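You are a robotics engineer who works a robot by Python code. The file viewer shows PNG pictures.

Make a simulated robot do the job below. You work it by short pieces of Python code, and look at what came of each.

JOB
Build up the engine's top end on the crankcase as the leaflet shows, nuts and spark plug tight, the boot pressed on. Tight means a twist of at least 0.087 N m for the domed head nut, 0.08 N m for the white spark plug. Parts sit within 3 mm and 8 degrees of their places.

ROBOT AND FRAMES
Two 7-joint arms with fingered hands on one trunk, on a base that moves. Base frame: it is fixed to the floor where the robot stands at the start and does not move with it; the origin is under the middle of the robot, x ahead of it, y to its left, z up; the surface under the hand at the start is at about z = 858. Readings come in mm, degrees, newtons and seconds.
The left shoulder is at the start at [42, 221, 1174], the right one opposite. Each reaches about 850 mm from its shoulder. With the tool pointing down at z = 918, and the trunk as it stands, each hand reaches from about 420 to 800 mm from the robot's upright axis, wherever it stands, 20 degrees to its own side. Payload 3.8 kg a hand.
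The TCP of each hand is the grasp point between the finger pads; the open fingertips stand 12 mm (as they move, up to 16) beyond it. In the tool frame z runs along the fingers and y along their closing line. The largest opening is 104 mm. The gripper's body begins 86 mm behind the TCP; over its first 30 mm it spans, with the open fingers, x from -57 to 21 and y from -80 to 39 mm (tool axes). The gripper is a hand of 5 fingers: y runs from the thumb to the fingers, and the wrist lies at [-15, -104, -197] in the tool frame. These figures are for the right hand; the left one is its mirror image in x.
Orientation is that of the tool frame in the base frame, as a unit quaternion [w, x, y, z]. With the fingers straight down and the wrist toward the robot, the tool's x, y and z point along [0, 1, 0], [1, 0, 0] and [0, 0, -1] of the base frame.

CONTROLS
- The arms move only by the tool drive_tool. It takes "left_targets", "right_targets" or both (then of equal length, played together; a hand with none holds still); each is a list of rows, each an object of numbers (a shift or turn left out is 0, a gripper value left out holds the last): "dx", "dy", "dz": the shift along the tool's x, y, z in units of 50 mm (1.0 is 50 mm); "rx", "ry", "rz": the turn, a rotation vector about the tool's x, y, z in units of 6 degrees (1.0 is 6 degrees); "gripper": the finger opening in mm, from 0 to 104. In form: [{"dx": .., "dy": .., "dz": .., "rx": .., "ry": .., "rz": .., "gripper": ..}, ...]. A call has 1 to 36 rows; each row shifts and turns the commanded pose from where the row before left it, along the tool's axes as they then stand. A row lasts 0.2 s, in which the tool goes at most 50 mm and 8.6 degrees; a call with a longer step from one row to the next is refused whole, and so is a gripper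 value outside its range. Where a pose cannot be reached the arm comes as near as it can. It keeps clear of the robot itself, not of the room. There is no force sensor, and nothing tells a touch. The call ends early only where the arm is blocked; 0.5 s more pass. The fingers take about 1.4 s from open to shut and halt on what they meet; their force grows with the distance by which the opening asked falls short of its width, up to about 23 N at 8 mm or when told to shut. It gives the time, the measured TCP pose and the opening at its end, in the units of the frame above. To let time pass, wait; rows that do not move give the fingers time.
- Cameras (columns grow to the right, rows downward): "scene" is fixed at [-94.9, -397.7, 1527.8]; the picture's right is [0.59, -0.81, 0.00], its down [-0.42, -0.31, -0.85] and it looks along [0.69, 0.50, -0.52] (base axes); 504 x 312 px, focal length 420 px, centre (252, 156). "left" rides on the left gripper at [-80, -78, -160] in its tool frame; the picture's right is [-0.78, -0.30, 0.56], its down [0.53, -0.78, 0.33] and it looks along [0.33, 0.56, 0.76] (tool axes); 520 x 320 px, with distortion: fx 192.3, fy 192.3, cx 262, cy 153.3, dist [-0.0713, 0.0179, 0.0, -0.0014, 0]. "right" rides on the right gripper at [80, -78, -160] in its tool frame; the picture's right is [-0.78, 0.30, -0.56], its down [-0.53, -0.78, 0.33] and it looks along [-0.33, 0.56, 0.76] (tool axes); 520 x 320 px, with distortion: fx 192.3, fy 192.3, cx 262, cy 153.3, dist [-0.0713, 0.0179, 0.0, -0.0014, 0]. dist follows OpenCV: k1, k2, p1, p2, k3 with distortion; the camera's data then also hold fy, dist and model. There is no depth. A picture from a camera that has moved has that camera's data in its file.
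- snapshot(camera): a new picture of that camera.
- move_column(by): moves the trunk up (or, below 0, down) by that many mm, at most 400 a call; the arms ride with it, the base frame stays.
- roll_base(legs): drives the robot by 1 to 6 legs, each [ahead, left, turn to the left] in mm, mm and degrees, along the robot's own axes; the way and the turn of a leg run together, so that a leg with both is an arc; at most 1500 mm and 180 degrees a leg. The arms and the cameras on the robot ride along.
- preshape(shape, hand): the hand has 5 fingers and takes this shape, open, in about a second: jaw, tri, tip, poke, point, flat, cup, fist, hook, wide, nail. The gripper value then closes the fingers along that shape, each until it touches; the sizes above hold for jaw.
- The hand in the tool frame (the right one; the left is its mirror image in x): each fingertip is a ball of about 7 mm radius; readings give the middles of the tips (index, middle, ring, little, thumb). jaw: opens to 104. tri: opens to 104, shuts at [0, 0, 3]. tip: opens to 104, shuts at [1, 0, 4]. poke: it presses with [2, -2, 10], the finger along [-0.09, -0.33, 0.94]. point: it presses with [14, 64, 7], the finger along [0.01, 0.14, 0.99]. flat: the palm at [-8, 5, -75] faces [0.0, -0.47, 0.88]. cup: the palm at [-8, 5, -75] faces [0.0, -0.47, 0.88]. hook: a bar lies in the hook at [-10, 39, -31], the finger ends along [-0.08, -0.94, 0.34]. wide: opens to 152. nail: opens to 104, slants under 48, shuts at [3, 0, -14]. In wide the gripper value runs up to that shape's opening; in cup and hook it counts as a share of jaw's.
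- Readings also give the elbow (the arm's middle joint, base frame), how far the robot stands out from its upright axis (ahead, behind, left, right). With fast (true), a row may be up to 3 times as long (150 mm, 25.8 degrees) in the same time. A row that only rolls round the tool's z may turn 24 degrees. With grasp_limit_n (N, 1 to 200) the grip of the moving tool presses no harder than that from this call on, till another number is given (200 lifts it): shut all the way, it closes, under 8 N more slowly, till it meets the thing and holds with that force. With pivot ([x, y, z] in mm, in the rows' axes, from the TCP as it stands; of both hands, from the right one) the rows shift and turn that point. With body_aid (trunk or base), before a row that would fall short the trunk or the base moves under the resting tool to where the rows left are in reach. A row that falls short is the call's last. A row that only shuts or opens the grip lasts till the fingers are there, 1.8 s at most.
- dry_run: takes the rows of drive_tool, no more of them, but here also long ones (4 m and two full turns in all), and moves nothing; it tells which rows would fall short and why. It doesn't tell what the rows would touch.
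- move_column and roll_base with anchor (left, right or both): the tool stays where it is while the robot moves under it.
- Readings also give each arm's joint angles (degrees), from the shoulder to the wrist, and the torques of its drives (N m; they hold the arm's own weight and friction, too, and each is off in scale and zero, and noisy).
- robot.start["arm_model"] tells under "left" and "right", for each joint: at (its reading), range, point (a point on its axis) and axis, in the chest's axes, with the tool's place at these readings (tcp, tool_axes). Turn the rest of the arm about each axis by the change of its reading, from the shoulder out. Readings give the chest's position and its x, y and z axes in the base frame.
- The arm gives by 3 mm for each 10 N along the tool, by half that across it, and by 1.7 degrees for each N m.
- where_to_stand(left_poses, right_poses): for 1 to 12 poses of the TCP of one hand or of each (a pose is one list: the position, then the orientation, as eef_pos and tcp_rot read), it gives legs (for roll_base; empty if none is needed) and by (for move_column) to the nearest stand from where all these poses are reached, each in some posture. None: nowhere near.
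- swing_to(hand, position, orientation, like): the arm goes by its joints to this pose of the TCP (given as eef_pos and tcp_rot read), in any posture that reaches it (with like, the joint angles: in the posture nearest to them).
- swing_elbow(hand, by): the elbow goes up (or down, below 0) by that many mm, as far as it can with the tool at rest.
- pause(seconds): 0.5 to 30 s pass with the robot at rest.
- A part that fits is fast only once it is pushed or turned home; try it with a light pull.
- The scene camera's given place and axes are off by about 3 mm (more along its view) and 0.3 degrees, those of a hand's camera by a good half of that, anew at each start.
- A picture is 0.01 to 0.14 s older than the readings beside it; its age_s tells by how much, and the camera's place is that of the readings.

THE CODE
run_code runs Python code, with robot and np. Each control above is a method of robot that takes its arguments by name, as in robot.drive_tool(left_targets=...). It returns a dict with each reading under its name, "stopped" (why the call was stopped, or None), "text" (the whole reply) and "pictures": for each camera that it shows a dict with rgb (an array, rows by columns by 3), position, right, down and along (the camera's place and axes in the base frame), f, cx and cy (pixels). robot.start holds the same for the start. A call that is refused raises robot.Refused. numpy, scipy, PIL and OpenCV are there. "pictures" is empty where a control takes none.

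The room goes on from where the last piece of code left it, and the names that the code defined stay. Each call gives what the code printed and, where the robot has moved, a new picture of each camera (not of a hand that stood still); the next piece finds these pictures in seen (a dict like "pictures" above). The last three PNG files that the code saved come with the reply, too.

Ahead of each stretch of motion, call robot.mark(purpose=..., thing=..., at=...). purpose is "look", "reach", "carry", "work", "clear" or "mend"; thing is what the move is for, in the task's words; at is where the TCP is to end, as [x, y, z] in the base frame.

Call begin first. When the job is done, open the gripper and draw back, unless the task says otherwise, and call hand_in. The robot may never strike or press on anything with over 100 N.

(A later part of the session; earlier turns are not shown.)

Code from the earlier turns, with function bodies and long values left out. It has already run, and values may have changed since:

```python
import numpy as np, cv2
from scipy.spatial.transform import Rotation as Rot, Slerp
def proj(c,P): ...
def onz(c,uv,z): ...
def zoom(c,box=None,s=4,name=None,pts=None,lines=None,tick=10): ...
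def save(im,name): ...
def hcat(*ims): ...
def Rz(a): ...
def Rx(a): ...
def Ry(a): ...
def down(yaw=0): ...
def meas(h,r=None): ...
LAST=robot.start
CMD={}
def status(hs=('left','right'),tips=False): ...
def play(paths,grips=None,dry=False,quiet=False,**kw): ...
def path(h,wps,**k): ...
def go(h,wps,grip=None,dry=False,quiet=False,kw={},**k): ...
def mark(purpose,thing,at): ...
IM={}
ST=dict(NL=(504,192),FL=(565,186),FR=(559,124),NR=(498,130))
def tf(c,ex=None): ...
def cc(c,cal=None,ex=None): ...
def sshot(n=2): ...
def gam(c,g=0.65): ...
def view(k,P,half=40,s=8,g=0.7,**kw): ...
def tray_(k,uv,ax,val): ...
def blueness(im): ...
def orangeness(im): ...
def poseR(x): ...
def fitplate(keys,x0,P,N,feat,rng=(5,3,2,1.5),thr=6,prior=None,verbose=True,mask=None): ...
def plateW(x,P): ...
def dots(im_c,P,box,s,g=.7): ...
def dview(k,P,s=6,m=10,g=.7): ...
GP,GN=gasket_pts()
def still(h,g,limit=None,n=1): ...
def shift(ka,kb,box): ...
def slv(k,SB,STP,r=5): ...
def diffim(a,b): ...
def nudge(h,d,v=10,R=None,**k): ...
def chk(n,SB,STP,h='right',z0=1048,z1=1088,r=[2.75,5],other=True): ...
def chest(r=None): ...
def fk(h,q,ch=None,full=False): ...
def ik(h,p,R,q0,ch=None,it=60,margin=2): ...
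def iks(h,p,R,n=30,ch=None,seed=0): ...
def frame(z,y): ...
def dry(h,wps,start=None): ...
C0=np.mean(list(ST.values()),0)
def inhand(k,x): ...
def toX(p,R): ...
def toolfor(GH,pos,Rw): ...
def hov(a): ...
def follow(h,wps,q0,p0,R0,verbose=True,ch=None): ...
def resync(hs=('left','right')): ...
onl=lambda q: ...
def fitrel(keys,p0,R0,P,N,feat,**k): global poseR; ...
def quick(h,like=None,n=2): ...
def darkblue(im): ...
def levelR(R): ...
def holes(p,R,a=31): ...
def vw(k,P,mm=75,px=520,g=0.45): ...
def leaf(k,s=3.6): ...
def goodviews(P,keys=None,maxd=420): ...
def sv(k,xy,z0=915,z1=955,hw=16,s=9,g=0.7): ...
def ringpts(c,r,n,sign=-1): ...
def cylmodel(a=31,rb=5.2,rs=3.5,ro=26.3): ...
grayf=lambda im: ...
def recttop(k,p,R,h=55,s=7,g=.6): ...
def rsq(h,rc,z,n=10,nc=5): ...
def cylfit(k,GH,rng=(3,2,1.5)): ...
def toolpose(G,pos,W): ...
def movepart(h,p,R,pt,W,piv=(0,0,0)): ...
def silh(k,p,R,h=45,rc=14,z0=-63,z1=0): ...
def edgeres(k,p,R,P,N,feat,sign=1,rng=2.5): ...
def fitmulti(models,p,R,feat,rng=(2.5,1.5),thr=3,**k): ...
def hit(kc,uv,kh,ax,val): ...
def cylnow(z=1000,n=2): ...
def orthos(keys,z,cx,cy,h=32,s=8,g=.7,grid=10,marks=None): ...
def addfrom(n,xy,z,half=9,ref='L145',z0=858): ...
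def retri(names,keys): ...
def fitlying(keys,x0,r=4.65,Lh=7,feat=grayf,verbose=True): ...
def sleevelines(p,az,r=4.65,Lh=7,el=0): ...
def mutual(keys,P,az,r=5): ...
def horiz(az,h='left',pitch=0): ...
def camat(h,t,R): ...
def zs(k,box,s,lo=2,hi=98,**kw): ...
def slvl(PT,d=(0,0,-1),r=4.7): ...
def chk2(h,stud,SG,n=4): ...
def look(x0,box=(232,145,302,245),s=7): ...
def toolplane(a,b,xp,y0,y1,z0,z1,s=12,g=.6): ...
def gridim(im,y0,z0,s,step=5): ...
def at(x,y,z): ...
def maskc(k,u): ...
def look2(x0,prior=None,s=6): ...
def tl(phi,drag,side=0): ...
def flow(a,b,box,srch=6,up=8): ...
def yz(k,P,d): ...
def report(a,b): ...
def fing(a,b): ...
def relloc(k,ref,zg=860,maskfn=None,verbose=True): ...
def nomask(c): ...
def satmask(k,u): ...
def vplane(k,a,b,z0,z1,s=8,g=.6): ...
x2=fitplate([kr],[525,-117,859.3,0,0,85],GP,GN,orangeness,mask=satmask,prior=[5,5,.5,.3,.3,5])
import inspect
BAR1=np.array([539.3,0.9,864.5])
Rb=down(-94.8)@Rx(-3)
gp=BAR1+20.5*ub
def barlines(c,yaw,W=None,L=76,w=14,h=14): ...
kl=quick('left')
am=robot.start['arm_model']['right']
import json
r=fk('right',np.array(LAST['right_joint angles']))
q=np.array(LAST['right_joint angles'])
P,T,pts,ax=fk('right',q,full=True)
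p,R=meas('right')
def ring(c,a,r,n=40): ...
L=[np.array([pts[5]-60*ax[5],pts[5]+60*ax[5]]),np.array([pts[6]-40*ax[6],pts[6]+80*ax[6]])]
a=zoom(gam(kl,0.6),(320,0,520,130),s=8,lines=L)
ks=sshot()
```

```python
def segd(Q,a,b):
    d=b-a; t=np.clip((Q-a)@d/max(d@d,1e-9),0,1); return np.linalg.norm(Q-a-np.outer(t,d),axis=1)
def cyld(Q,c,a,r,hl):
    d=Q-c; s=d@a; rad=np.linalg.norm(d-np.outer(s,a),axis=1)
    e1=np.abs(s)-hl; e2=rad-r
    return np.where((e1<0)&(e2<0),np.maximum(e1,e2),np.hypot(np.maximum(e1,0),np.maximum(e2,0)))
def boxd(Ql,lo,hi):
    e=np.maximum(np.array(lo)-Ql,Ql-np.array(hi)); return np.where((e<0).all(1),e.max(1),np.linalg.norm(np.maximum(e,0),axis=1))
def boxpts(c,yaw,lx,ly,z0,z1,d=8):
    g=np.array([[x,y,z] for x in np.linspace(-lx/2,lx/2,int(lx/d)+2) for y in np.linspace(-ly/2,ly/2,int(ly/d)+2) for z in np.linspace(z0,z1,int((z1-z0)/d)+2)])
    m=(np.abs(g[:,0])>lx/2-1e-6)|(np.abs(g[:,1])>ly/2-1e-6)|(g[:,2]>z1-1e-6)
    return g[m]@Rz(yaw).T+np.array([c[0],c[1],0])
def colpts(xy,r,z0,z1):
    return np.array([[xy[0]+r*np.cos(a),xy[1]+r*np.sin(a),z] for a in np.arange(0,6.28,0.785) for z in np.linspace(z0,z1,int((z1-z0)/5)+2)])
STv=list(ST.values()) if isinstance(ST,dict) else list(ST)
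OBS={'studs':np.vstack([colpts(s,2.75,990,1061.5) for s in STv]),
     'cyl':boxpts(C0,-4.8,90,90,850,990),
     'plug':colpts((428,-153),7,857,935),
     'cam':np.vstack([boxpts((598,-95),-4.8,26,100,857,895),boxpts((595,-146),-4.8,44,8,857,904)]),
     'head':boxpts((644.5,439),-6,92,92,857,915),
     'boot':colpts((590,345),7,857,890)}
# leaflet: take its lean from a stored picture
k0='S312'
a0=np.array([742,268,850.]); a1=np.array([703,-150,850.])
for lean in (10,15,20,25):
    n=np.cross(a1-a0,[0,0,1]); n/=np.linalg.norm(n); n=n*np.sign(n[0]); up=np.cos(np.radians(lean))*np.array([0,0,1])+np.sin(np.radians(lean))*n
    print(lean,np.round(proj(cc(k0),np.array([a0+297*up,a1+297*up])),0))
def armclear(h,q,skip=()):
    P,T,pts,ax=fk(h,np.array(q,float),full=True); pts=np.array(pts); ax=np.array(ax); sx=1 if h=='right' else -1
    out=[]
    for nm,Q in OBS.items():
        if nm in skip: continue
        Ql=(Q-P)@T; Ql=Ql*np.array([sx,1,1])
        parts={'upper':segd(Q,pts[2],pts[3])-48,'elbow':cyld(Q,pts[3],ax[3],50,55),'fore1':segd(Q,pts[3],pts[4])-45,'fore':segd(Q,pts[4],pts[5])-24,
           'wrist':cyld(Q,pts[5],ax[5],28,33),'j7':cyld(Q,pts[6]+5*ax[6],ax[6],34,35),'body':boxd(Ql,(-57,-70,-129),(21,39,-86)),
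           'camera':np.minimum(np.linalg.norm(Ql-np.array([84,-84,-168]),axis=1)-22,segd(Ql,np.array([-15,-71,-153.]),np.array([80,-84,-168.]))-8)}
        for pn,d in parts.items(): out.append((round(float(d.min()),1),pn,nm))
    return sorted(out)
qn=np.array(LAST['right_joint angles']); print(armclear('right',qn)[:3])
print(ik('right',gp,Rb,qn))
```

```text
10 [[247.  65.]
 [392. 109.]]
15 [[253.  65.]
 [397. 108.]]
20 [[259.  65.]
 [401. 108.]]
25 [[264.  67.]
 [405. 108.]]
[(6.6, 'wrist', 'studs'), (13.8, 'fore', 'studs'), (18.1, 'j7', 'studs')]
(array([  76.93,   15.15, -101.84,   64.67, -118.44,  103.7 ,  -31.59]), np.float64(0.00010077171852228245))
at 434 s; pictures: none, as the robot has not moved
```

```python
up=np.cos(np.radians(22))*np.array([0,0,1])+np.sin(np.radians(22))*n
OBS['leaflet']=np.array([a0+(a1-a0)*s+up*t for s in np.linspace(0,1,40) for t in np.linspace(0,300,30)])
for yaw in (-95,-105,-115,-125):
  for tilt in (-3,2):
    for dy in (0,-10):
        pz=np.array([gp[0],gp[1]+dy,870.5]); q,e=ik('right',pz,down(yaw)@Rx(tilt),qn)
        print(yaw,tilt,dy,round(e,2),np.round(q),armclear('right',q)[:2])
for e in iks('right',np.array([gp[0],gp[1],870.5]),down(85)@Rx(-3),n=12): print(e)
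```

```text
-95 -3 0 0.0 [  77.   16. -102.   65. -118.  104.  -31.] [(-21.3, 'wrist', 'studs'), (-17.0, 'fore', 'studs')]
-95 -3 -10 0.0 [  78.   17. -102.   67. -118.  104.  -32.] [(-12.5, 'wrist', 'studs'), (-7.6, 'fore', 'studs')]
-95 2 0 0.0 [  77.   19. -100.   69. -117.  102.  -31.] [(-5.1, 'wrist', 'studs'), (1.6, 'fore', 'studs')]
-95 2 -10 0.0 [  78.   21. -100.   70. -117.  101.  -32.] [(2.7, 'wrist', 'studs'), (10.9, 'fore', 'studs')]
-105 -3 0 0.0 [  76.   12.  -99.   58. -115.  107.  -27.] [(-17.2, 'wrist', 'studs'), (-7.9, 'fore', 'studs')]
-105 -3 -10 0.0 [  76.   14.  -99.   59. -115.  107.  -27.] [(-11.5, 'wrist', 'studs'), (-1.0, 'fore', 'studs')]
-105 2 0 0.0 [  76.   17.  -97.   63. -114.  104.  -26.] [(-8.5, 'wrist', 'studs'), (4.1, 'fore', 'studs')]
-105 2 -10 0.0 [  76.   18.  -97.   64. -114.  104.  -26.] [(-2.6, 'wrist', 'studs'), (12.9, 'fore', 'studs')]
-115 -3 0 0.0 [  75.    9.  -97.   50. -112.  109.  -23.] [(-0.5, 'wrist', 'studs'), (5.7, 'j7', 'studs')]
-115 -3 -10 0.0 [  75.   11.  -97.   51. -112.  109.  -23.] [(6.1, 'wrist', 'studs'), (14.0, 'j7', 'studs')]
-115 2 0 0.0 [  75.   14.  -95.   57. -111.  106.  -21.] [(6.8, 'wrist', 'studs'), (14.4, 'j7', 'studs')]
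-115 2 -10 0.0 [  75.   16.  -95.   58. -111.  106.  -21.] [(13.4, 'wrist', 'studs'), (23.4, 'fore', 'studs')]
-125 -3 0 0.0 [  78.    5. -103.   40. -101.  108.  -18.] [(15.3, 'body', 'cyl'), (15.8, 'wrist', 'studs')]
-125 -3 -10 0.0 [  78.    7. -103.   42. -101.  107.  -18.] [(23.2, 'wrist', 'studs'), (24.4, 'j7', 'cyl')]
-125 2 0 0.0 [  74.   12.  -93.   50. -109.  108.  -15.] [(21.9, 'wrist', 'studs'), (23.4, 'body', 'cyl')]
-125 2 -10 0.0 [  75.   13.  -93.   51. -109.  108.  -15.] [(29.2, 'wrist', 'studs'), (32.7, 'j7', 'studs')]
[  38.49   28.23  -29.87   71.62 -103.61   80.61  108.74]
[ 72.63  43.87 -92.64  71.59 -57.23  52.91 103.68]
[ 36.94  25.51 -25.25  71.55  72.37 -83.26 -72.05]
[  37.79  -13.05   27.81   71.55   14.2  -107.27  -97.05]
[ 36.44  24.53 -23.66  71.56  70.95 -84.18 -72.35]
[  36.35   24.36  -23.39   71.58 -109.31   84.34  107.61]
at 434 s; pictures: none, as the robot has not moved
```

```python
def pathclear(h,poses,skip=(),q0=None):
    q=np.array(LAST[h+'_joint angles']) if q0 is None else q0; best=[]
    for i,(p,R) in enumerate(poses):
        q,e=ik(h,np.array(p),R,q); c=armclear(h,q,skip)[0]; best.append((c[0],c[1],c[2],i,round(float(e),1)))
    return min(best),np.round(q)
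Rb=down(-94.8)@Rx(6)
print(CMD['right'][0])
tg=np.array([gp[0]+0.7,gp[1]-0.5,884])
ps=path('right',[(tg,Rb)],v=10,w=3); print(len(ps),pathclear('right',ps),pathclear('right',[(np.array([gp[0],gp[1]-2,872]),Rb)]))
mark('mend','cap bar (to raise the edge of the orange gasket)',[gp[0],gp[1],872])
go('right',[(tg,Rb)],grip=27,v=10,w=3)
k=quick('right'); kl=quick('left'); print(k,kl,LAST['right_fingertips'])
print(armclear('right',LAST['right_joint angles'])[:2])
save(hcat(view(k,gp,half=45,s=9,lines=barlines(BAR1,-4.8)),zoom(gam(kl,0.6),(350,20,490,130),s=7)),'a.png')
```

```text
[560.43   0.68 888.  ]
5 ((-8.1, 'wrist', 'studs', 0, 0.0), array([  78.,   23.,  -98.,   73., -116.,  100.,  -32.])) ((10.1, 'wrist', 'studs', 0, 0.0), array([  77.,   23.,  -98.,   72., -116.,   99.,  -32.]))
right pos [554.4 -20.7 890.3] err [ -6.03 -19.38   6.3 ] rot err [ 0.67  0.35 -0.23] grip 27.8 tri q [  79.   28.  -97.   78. -115.  100.  -32.]
t 435.7 stopped None
R313 L314 [[8.4, 19.5, 4.0], [-8.6, 21.0, 4.1], [-25.0, -7.3, -54.8], [-35.8, -7.8, -62.1], [-0.2, -21.6, 2.4]]
[(35.1, 'wrist', 'studs'), (45.0, 'j7', 'studs')]
at 436 s; pictures: scene, right, a.png
```

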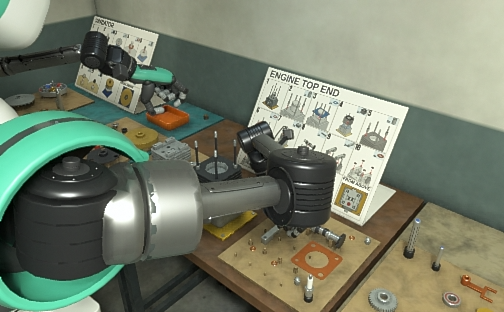

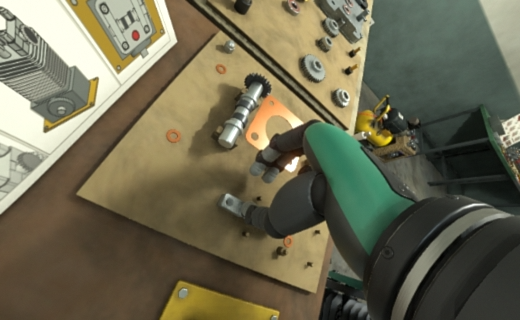

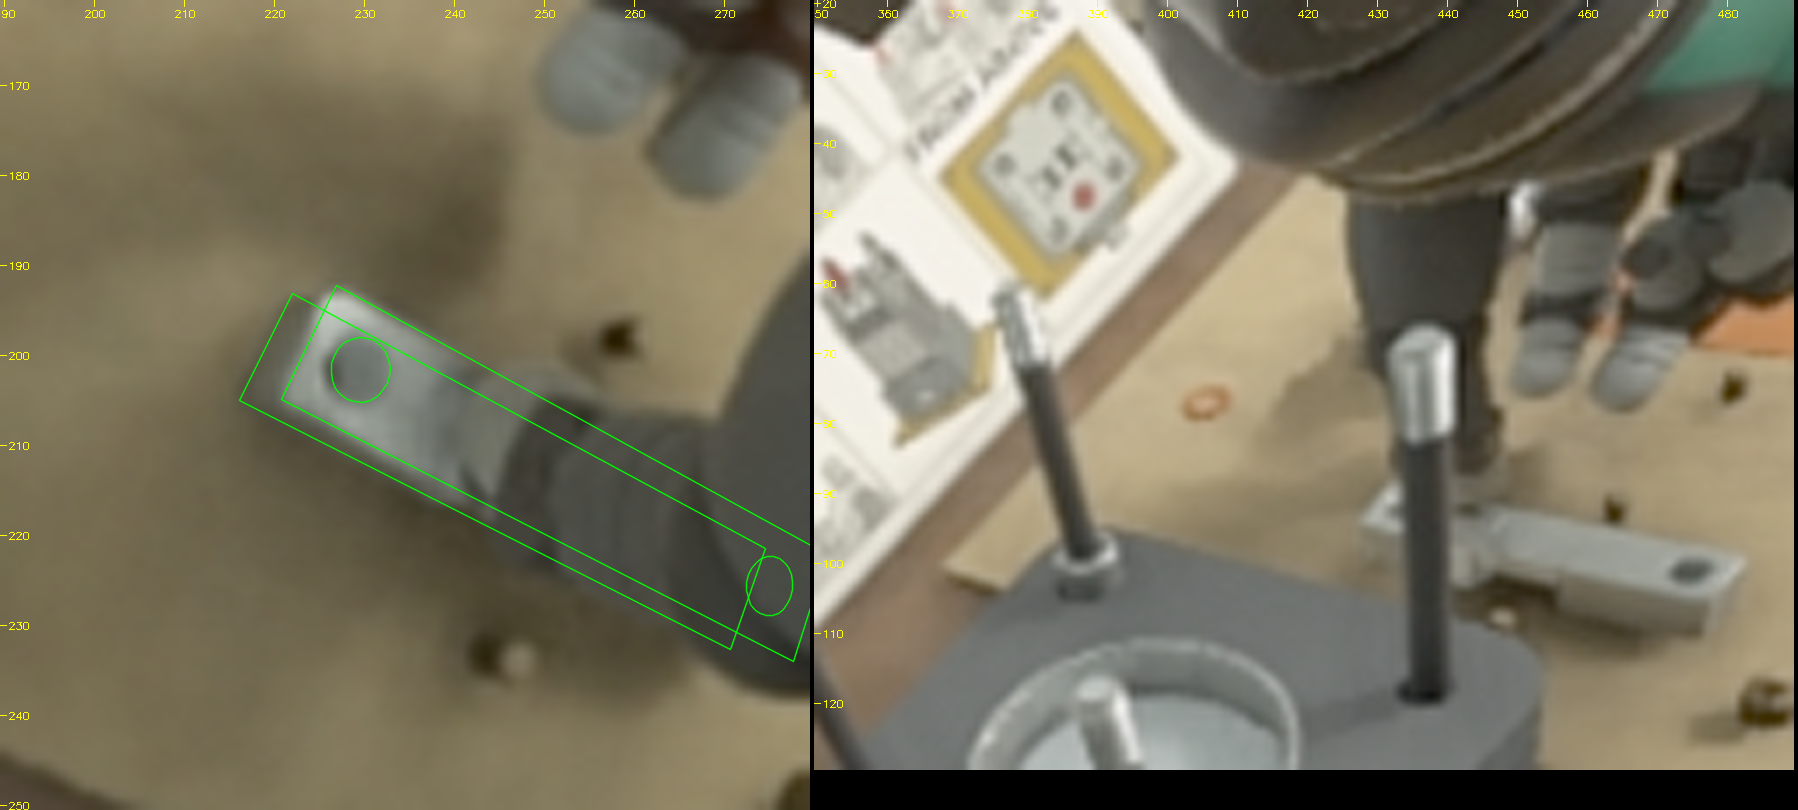

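```python
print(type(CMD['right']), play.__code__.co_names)
print(IM['R310'].keys())
pm=np.array([553.4,-20.3,893.5]); qq=[0.022,0.999,-0.045,-0.001]
Rm=Rot.from_quat([qq[1],qq[2],qq[3],qq[0]]).as_matrix()
po=np.array([560.43,0.68,888.]); Ro=down(-94.8)@Rx(-3)
pn,Rn=CMD['right']
CMD['right']=type(CMD['right'])((pm+Rm@Ro.T@(pn-po),Rm@Ro.T@Rn))
status()
_play0=play
def play(*a,**k):
    r=_play0(*a,**k)
    s=LAST.get('stopped')
    if s and 'measured one' in s and not k.get('dry'):
        for h in (a[0] if a else k['paths']):
            CMD[h]=type(CMD[h])(meas(h)); print('CMD resynced',h)
    return r
tg=np.array([gp[0]+0.3,gp[1]-0.5,883])
ps=path('right',[((557.5,-9,889),None),(tg,Rb)],v=10,w=3); print(len(ps),pathclear('right',ps))
```

```text
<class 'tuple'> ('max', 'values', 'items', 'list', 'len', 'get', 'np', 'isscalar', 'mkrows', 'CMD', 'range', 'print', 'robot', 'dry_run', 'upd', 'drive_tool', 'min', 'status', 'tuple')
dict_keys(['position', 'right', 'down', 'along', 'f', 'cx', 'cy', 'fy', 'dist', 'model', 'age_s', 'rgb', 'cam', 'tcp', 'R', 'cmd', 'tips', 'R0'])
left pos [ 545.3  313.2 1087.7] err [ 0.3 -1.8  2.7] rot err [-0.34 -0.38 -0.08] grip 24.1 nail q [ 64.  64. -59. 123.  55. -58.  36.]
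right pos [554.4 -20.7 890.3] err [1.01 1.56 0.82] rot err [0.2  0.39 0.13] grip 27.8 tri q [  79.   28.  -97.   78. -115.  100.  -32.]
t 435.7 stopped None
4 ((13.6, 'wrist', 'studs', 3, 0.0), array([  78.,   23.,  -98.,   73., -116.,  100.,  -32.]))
at 436 s; pictures: none, as the robot has not moved
```

```python
go('right',[((557.5,-9,889),None),(tg,Rb)],v=10,w=3)
k=quick('right'); kl=quick('left'); print(k,kl,LAST['right_fingertips'])
print(armclear('right',LAST['right_joint angles'])[:2])
save(hcat(view(k,gp,half=45,s=9,lines=barlines(BAR1,-4.8)),zoom(gam(kl,0.6),(350,20,490,130),s=7)),'a.png')
```

```text
right pos [561.5  -1.4 883.2] err [ 1.47 -0.08  0.2 ] rot err [0.08 0.12 0.22] grip 27.8 tri q [  78.   23.  -98.   73. -115.  100.  -32.]
t 437.2 stopped None
R315 L316 [[8.4, 19.5, 4.0], [-8.6, 21.0, 4.1], [-25.0, -7.3, -54.8], [-35.8, -7.8, -62.1], [-0.2, -21.6, 2.4]]
[(14.0, 'wrist', 'studs'), (22.2, 'j7', 'studs')]
at 437 s; pictures: scene, right, a.png
```

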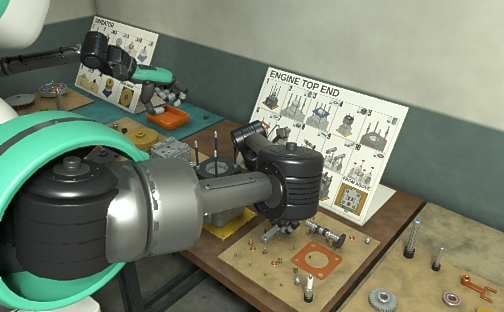

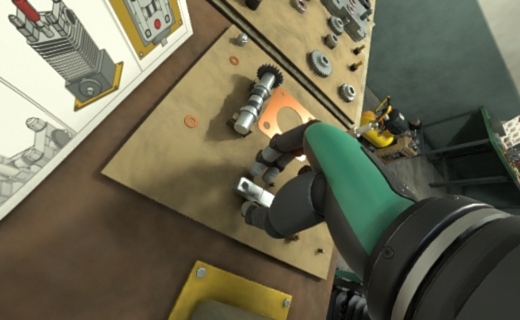

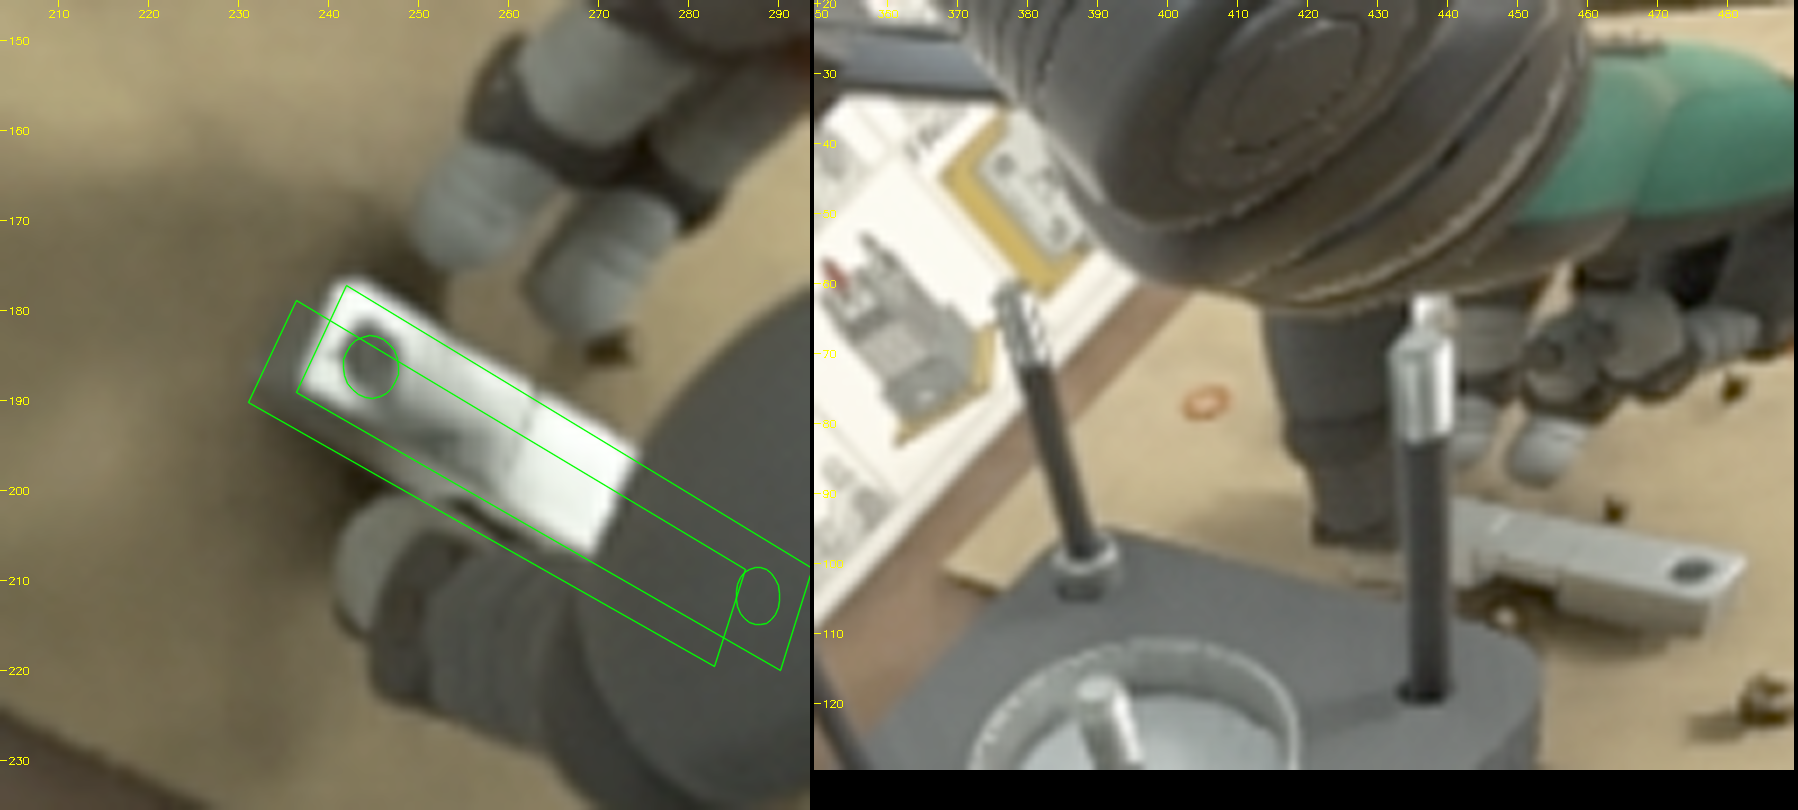

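```python
Rb=down(-94.8)@Rx(4.5)
tg=np.array([559.3,-3.4,870.2])
ps=path('right',[(tg,Rb)],v=6,w=3); print(len(ps),pathclear('right',ps))
go('right',[(tg,Rb)],v=6,w=3)
k=quick('right'); kl=quick('left'); print(k,kl,LAST['right_fingertips'])
p,R=meas('right'); print([np.round(p+R@np.array(t),1) for t in np.array(LAST['right_fingertips'])[[0,1,4]]])
print(armclear('right',LAST['right_joint angles'])[:2])
save(hcat(view(k,gp,half=35,s=11,lines=barlines(BAR1+[0,-1.3,0],-4.8)),zoom(gam(kl,0.6),(400,60,490,130),s=11)),'a.png')
```

```text
4 ((5.4, 'wrist', 'studs', 3, 0.0), array([  77.,   22.,  -99.,   71., -116.,  100.,  -32.]))
right pos [559.   -2.5 871.1] err [-0.3  0.9  0.9] rot err [ 0.21  0.18 -0.01] grip 28.1 tri q [  78.   22.  -99.   71. -116.  100.  -32.]
t 438.5 stopped None
R317 L318 [[8.4, 19.5, 4.0], [-8.6, 21.0, 4.1], [-25.0, -7.3, -54.8], [-35.8, -7.8, -62.1], [-0.2, -21.6, 2.4]]
[array([565.7, -22.2, 865.5]), array([548.7, -22.3, 865.3]), array([560.6,  19.2, 870.5])]
[(6.4, 'wrist', 'studs'), (15.3, 'fore', 'studs')]
at 438 s; pictures: scene, right, a.png
```

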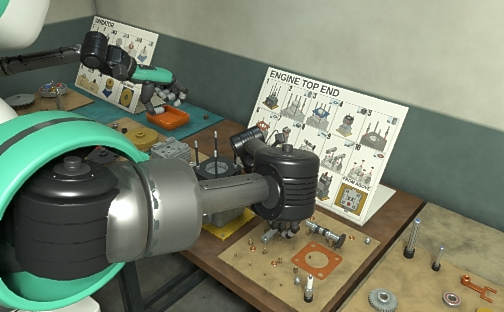

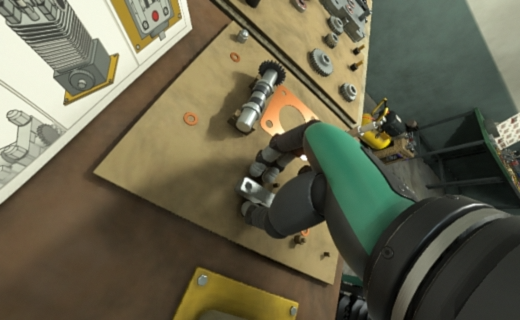

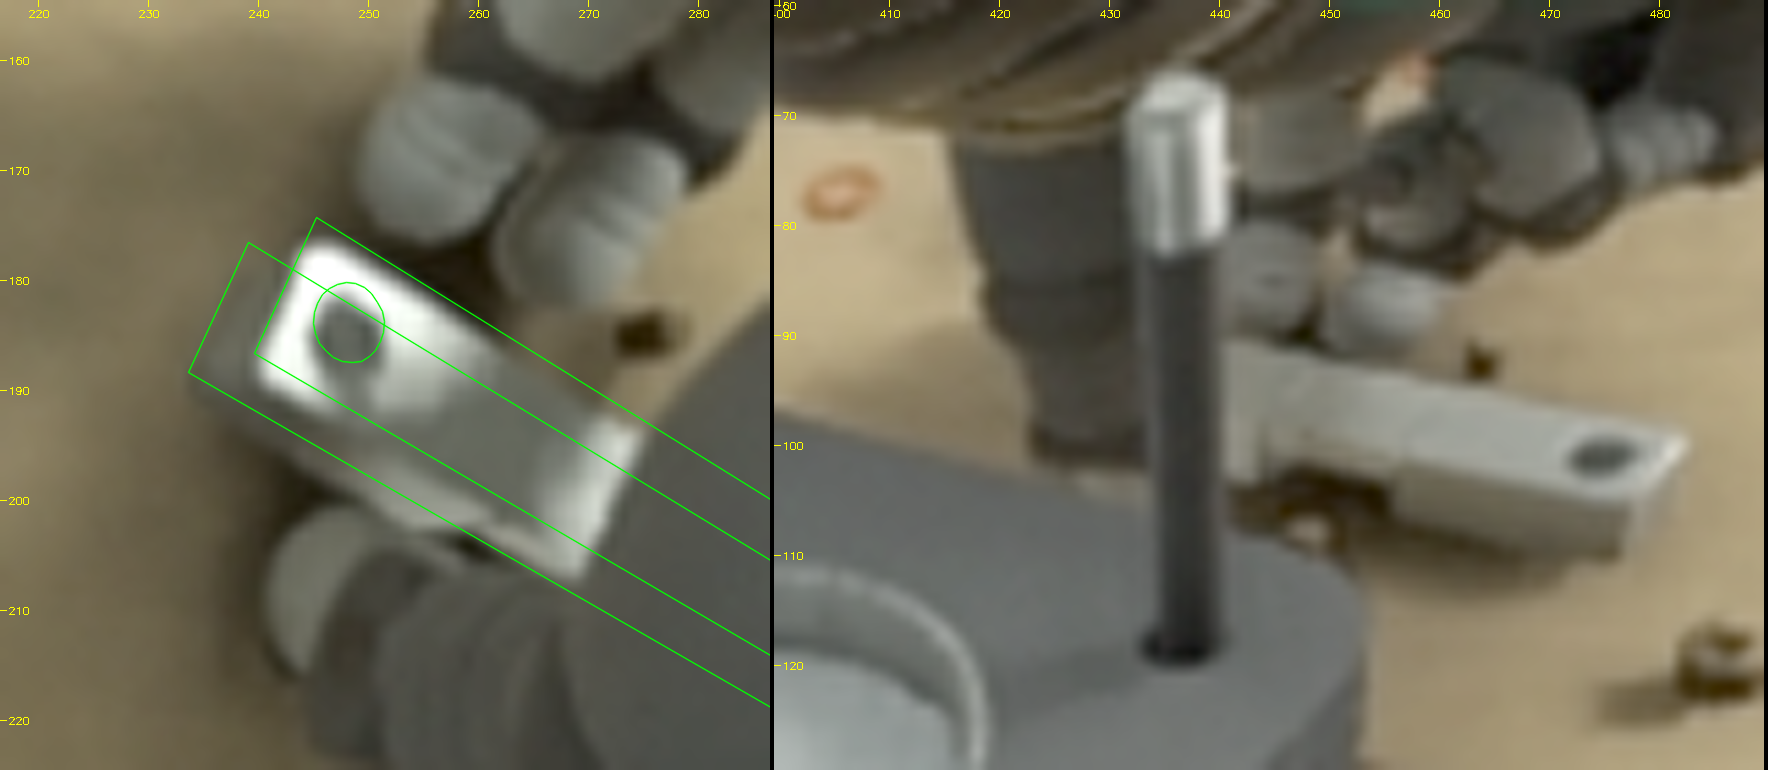

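```python
still('right',0,12)
k=quick('right'); print(k,LAST['right_fingertips'])
p,R=meas('right'); print([np.round(p+R@np.array(t),1) for t in np.array(LAST['right_fingertips'])[[0,1,4]]])
save(view(k,gp,half=35,s=12,lines=barlines(BAR1,-4.8)),'a.png')
```

```text
right pos [558.8  -2.7 870.7] err [-0.5  0.7  0.5] rot err [ 0.1   0.19 -0.01] grip 10.2 tri q [  78.   22.  -99.   71. -116.  100.  -32.]
t 439.8 stopped None
   tips [8.2, 11.0, 3.4] [-7.8, 10.7, 4.4] [0.4, -12.4, 3.2]
R319 [[8.2, 11.0, 3.4], [-7.8, 10.7, 4.4], [-24.9, -6.6, -57.4], [-36.4, -7.5, -63.7], [0.4, -12.4, 3.2]]
[array([566.1, -14. , 866.4]), array([550.1, -12.3, 865.5]), array([560.2,   9.8, 868.5])]
at 440 s; pictures: scene, right, a.png
```

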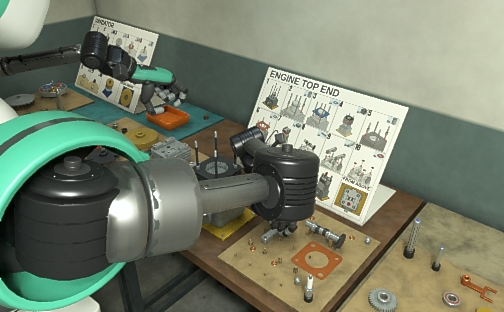

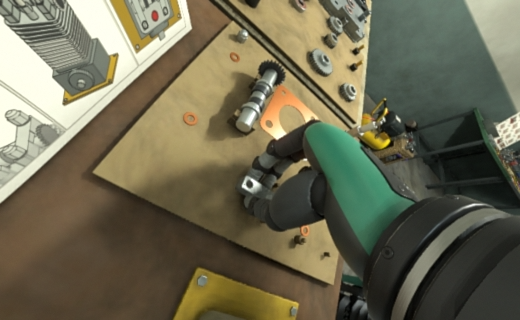

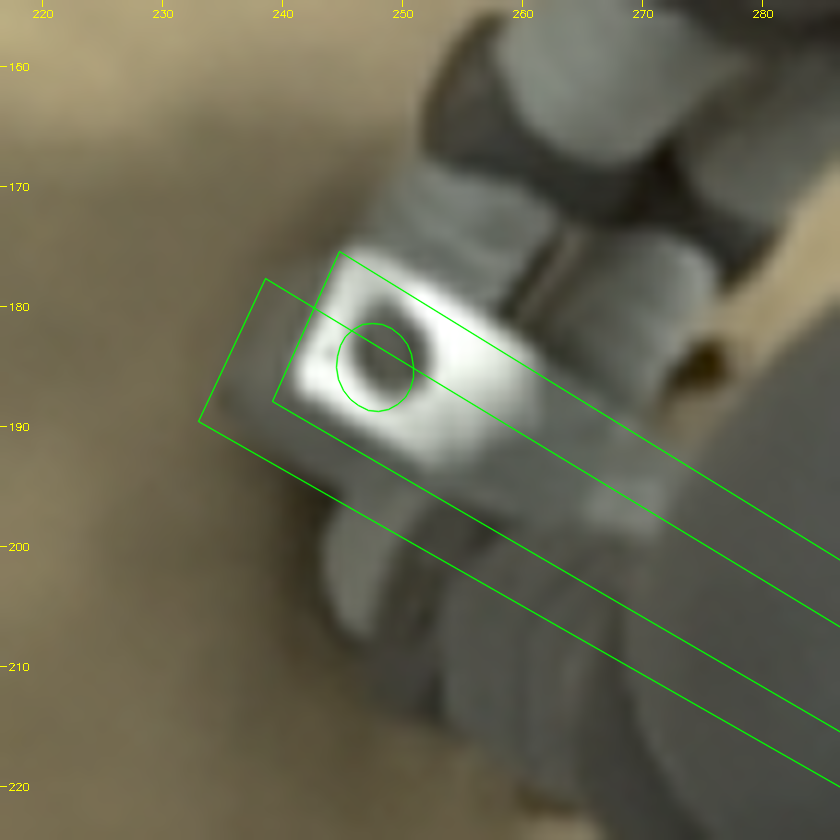

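```python
p,R=meas('right')
cb=np.array([538.8,-0.6,864.5]); Wb=Rz(-4.8)
Gp=R.T@(cb+Wb@np.array([38,0,-7])-p); GR=R.T@Wb   # front bottom edge and bar axes in the tool frame
print(Gp)
def barpose(E,yaw,pitch=0,roll=0):
    W=Rz(yaw)@Ry(-pitch)@Rx(roll); R=W@GR.T; return np.array(E,float)-R@Gp,R
w1=(CMD['right'][0]+[-1,-4,22],None)
w2=barpose((560,-70,892),15)
w3=barpose((525,-160,885),72)
w4=barpose((518,-168,866),80)
ps=path('right',[w1,w2,w3,w4],v=28,w=8); print(len(ps),pathclear('right',ps))
mark('mend','cap bar to the edge of the orange gasket',w4[0])
go('right',[w1,w2,w3,w4],v=28,w=8)
k=quick('right'); print(k,LAST['right_fingertips'])
def barnow(k):
    p,R=tf(k) ; W=R@GR; E=p+R@Gp; return E,W
E,W=barnow(k); print(E)
save(view(k,E,half=50,s=9,lines=barlines(E-W@np.array([38,0,-7]),0,W)),'a.png')
```

```text
[17.94  0.63 13.13]
13 ((12.9, 'wrist', 'studs', 0, 0.0), array([  87.,   73., -114.,  107., -134.,   45., -114.]))
right pos [ 515.6 -184.9  879.5] err [0.29 0.8  0.3 ] rot err [0.07 0.36 0.03] grip 9.9 tri q [  86.   74. -112.  107. -134.   45. -114.]
t 442.9 stopped None
R320 [[8.6, 10.8, 4.2], [-9.0, 10.0, 4.5], [-25.3, -5.3, -65.4], [-36.8, -5.8, -71.3], [0.4, -12.4, 3.2]]
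[ 518.26 -167.16  866.36]
at 443 s; pictures: scene, right, a.png
```

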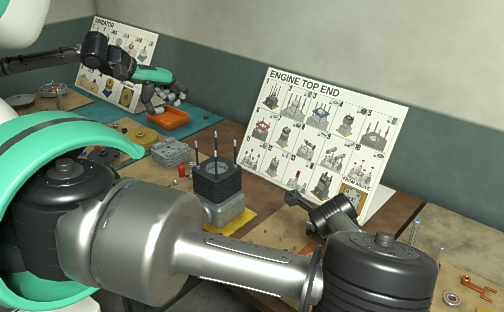

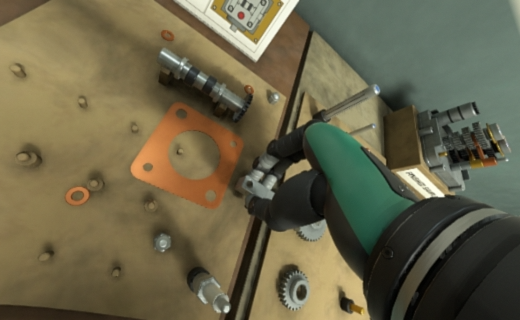

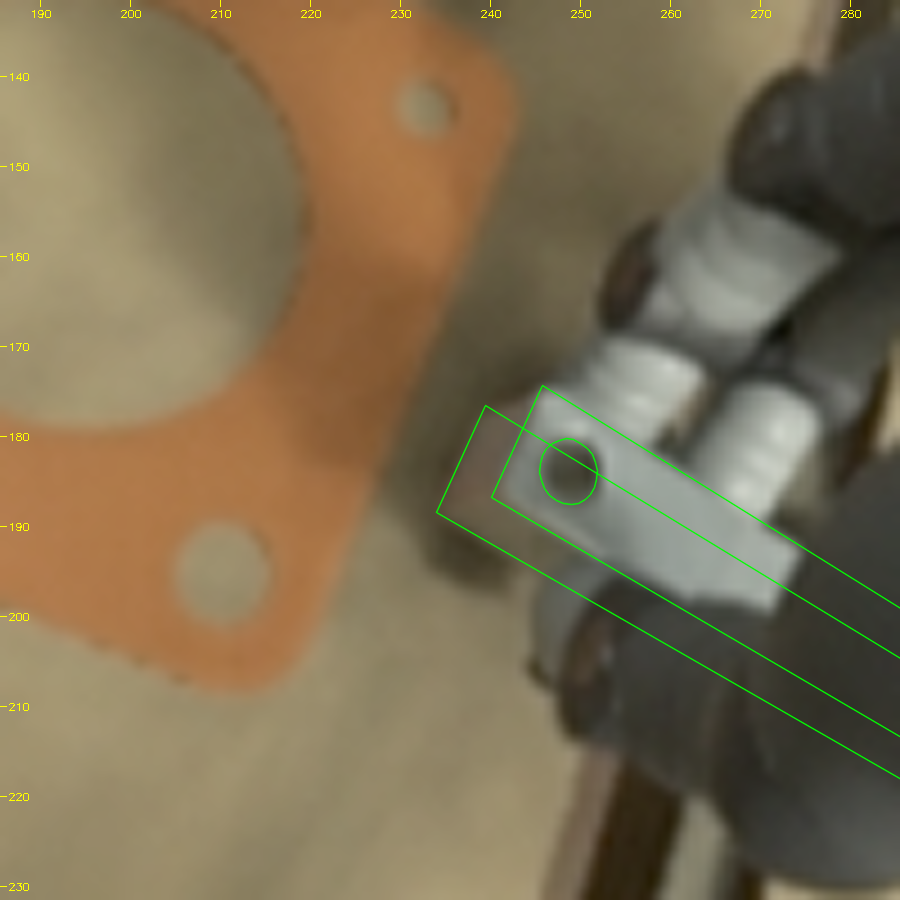

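```python
x3=fitplate([k],x2,GP,GN,orangeness,prior=None,mask=satmask); print(x3)
import itertools
PEG={'A':((524.5,-105),2.3,865),'C':((529,-62.5),2.3,865),'B':((473,-99.5),4.7,866),'D':((477.5,-58),4.7,866)}
def peglines(PEG):
    L=[]
    for nm,(c,r,z) in PEG.items():
        L+= [ring((c[0],c[1],857.5),(0,0,1),r),ring((c[0],c[1],z),(0,0,1),r)]
        if r>3: L.append(ring((c[0],c[1],873),(0,0,1),2.3))
    return L
L=peglines(PEG)
save(hcat(view(k,(473,-99.5,865),half=14,s=24,lines=L),view(k,(473,-99.5,865),half=14,s=24),view(k,(529,-62.5,862),half=10,s=24,lines=L)),'a.png')
save(zoom(gam(k,0.7),(60,80,280,300),s=5,lines=L),'b.png')
```

```text
plate [ 532.7  -118.98  859.36    0.02   -0.17   84.35] n [('R320', 136)] med 0.20 sd [0.06 0.05 0.19 0.22 0.3  0.08]
[ 532.7  -118.98  859.36    0.02   -0.17   84.35]
at 443 s; pictures: a.png, b.png
```

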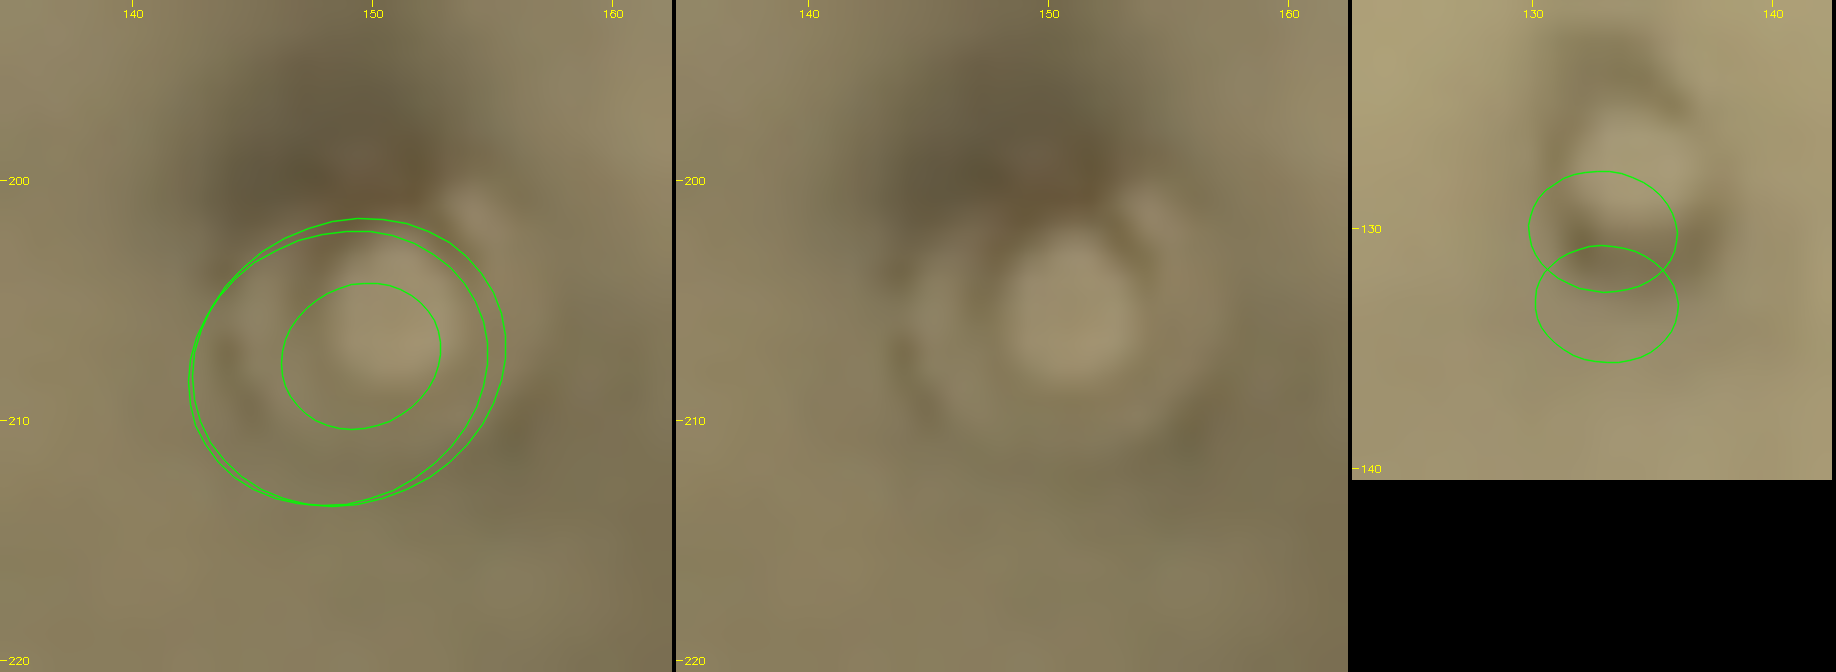

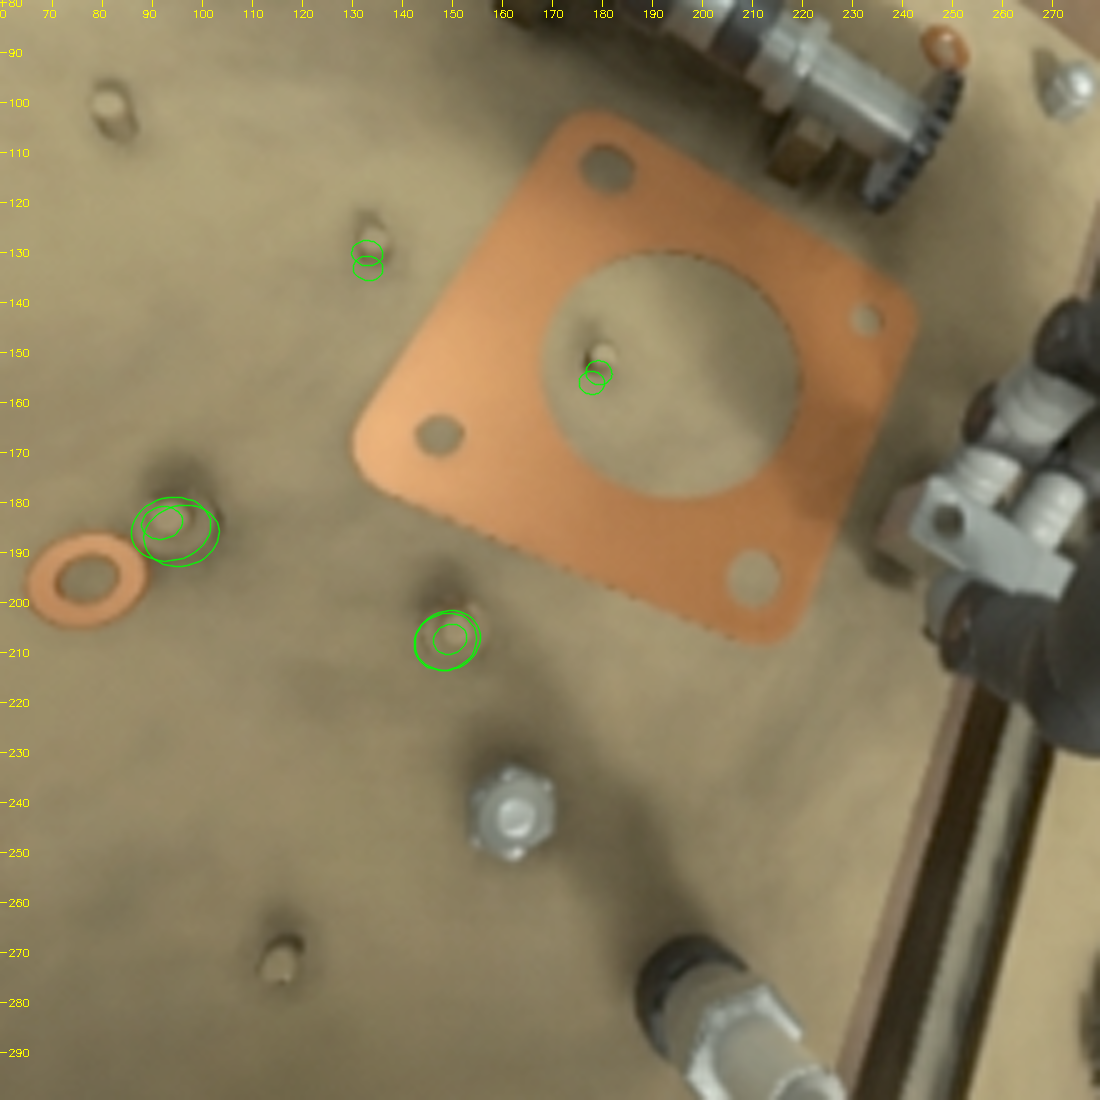

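```python
pC=onz(cc(k),(134.2,127.3),865); pB=onz(cc(k),(150.9,205.6),873); pA=onz(cc(k),(180,150.3),865); pD=onz(cc(k),(92.7,183.2),873)
print(pC,pB,pA,pD)
print('nut',onz(cc(k),(162.3,242.3),864),'plug holder',onz(cc(k),(199,279),862))
PEG={'A':(pA[:2],2.1,865),'C':(pC[:2],2.1,865),'B':(pB[:2],4.7,866),'D':(pD[:2],4.7,866)}
# plate frame: ex lateral, ey toward peg C
def pf(psi): 
    a=np.radians(psi); return np.array([np.cos(a),np.sin(a),0]),np.array([-np.sin(a),np.cos(a),0])
for psi in (-5.65,-10,-25,-30,-33,-36):
    ex,ey=pf(psi); d=pB-pC; print(psi,'B from C: lateral %.1f along %.1f'%(d@ex,-d@ey-2.1))
ex,ey=pf(-5.65); c=np.array([x3[0],x3[1],0]); print('C lateral',(pC-c)@ex,'gap',(pC-c)@ey-43-2.1, 'bar lateral',(E-c)@ex,'bar gap',-(E-c)@ey-43)
```

```text
[531.8  -62.22 865.  ] [474.48 -99.91 873.  ] [ 528.12 -104.25  865.  ] [478.22 -58.12 873.  ]
nut [ 450.07 -119.03  864.  ] plug holder [ 427.39 -158.52  862.  ]
-5.65 B from C: lateral -53.3 along 41.0
-10 B from C: lateral -49.9 along 45.0
-25 B from C: lateral -36.0 along 56.3
-30 B from C: lateral -30.8 along 59.2
-33 B from C: lateral -27.5 along 60.7
-36 B from C: lateral -24.2 along 62.1
C lateral -6.482848945993199 gap 11.296569960009053 bar lateral -9.622912898044103 bar gap 6.359455124323937
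at 443 s; pictures: none, as the robot has not moved
```

```python
def Earc(phi,psi,inter=0,lat=-0.5,dz=0):
    ex,ey=pf(psi); f=np.radians(phi)
    d=2.1+1.5*np.sin(f)+86*np.cos(f)
    E=np.array([pC[0],pC[1],857.7])+lat*ex-d*ey+np.array([0,0,86*np.sin(f)+dz])
    return E+inter*(ey*np.cos(f)-np.array([0,0,np.sin(f)*0.5]))
E1=Earc(0,-10,1.5,dz=-1.8); print(E1)
wps=[barpose((520.5,-166.5,855.9),80,-1.5),barpose(E1,80,-1.5)]
mark('work','orange gasket (push against the peg)',wps[-1][0])
go('right',wps,v=5,w=3,blend=2)
k=quick('right'); print(k,LAST['right_fingertips'])
E,W=barnow(k); print(E)
x4=fitplate([k],x3+np.array([-1,11,0,0,0,-3]),GP,GN,orangeness,prior=None,mask=satmask)
L=peglines(PEG)+barlines(E-W@np.array([38,0,-7]),0,W)
save(zoom(gam(k,0.7),(110,90,290,240),s=7,lines=L),'b.png')
```

```text
[ 516.27 -147.42  855.9 ]
right pos [ 515.  -168.   871.5] err [ 1.37 -3.23  1.94] rot err [ 0.05 -0.1  -0.24] grip 9.3 tri q [  84.   70. -111.  108. -138.   48. -110.]
t 444.7 stopped None
R321 [[8.6, 10.8, 4.2], [-9.7, 12.0, 4.0], [-25.3, -5.3, -65.4], [-36.8, -5.8, -71.3], [-1.4, -13.6, 3.2]]
[ 517.73 -150.64  857.87]
plate [ 532.5  -110.02  858.9    -0.32   -0.21   79.3 ] n [('R321', 136)] med 0.20 sd [0.07 0.05 0.19 0.2  0.26 0.08]
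at 445 s; pictures: scene, right, b.png
```

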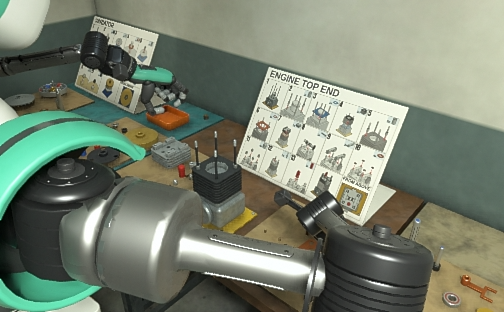

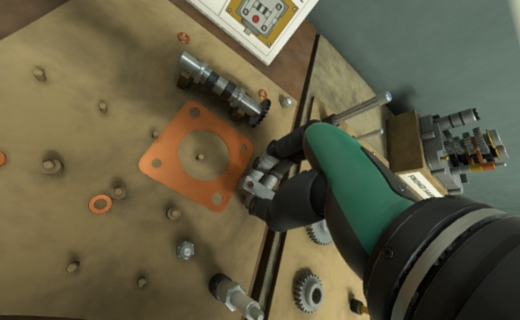

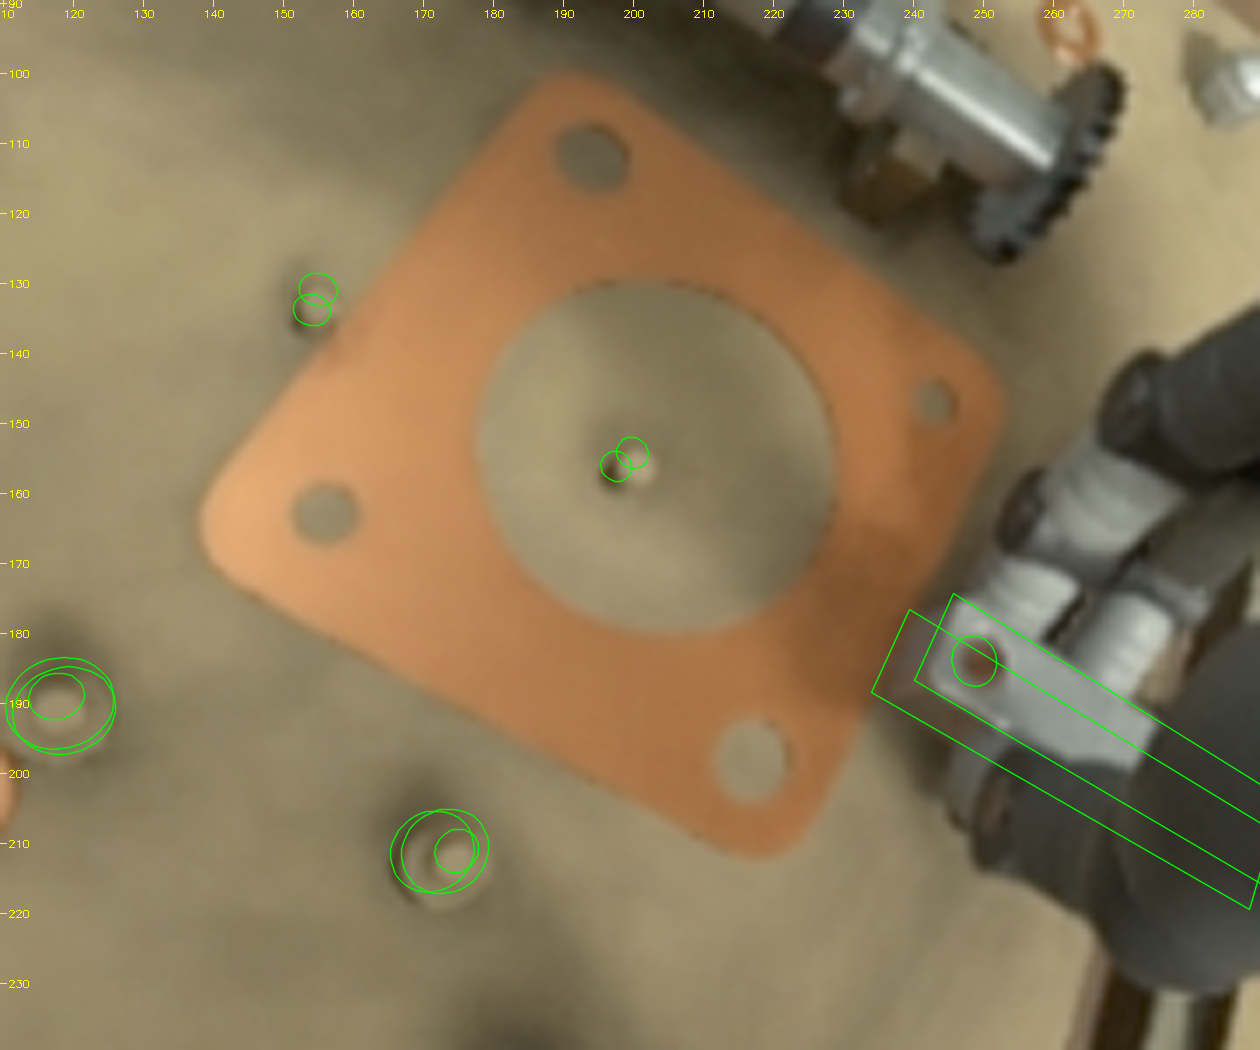

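```python
c4=np.array([x4[0],x4[1],0]); ex,ey=pf(x4[5]-90)
pC2=onz(cc(k),(155.3,132.8),865); pA2=onz(cc(k),(200.3,156.3),865); pB2=onz(cc(k),(175,212),873)
print(pC2,pA2,pB2,'C lat',(pC2-c4)@ex,'gap',(pC2-c4)@ey-45.1,'bar lat',(E-c4)@ex,'bar gap',-(E-c4)@ey-43)
seq=[(0,-10.5,4.0,-1.5,-1.5),(0,-10.5,5.5,-0.5,0),(2.5,-10.5,5.7,0,2),(7,-11,5.7,0,3),(13,-12,5.7,0,3),(18.5,-14,5.7,0,2),(22,-18.5,5.7,0,1),(22.5,-24,5.7,0,1),(22,-29.5,5.7,0,1),(20.5,-33,5.5,0,1),(19,-33.5,5.2,0,1)]
poses=[barpose(Earc(ph,ps_,it,dz=dz),90+ps_,pt) for ph,ps_,it,dz,pt in seq]
print(pathclear('right',poses))
for (p,R) in poses[::2]:
    print(np.round(p,1),'plug top in tool',np.round(R.T@(np.array([428,-156,935])-p),0))
```

```text
[530.3  -63.13 865.  ] [ 526.39 -105.3   865.  ] [ 473.84 -100.3   873.  ] C lat -10.869784416226222 gap 0.5629029526588738 bar lat -6.978712979376303 bar gap -0.34315217512435225
((30.7, 'body', 'plug', 0, 0.0), array([  84.,   71., -109.,  119., -141.,   68.,  -81.]))
[ 513.2 -162.1  869.9] plug top in tool [-11. -90. -58.]
[ 513.4 -161.3  873.9] plug top in tool [ -8. -90. -54.]
[ 511.1 -159.3  888.7] plug top in tool [-12. -85. -40.]
[ 501.5 -152.5  901.7] plug top in tool [-26. -71. -28.]
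[ 484.8 -145.1  901.7] plug top in tool [-37. -47. -30.]
[ 478.1 -143.2  897.7] plug top in tool [-38. -38. -35.]
at 445 s; pictures: none, as the robot has not moved
```

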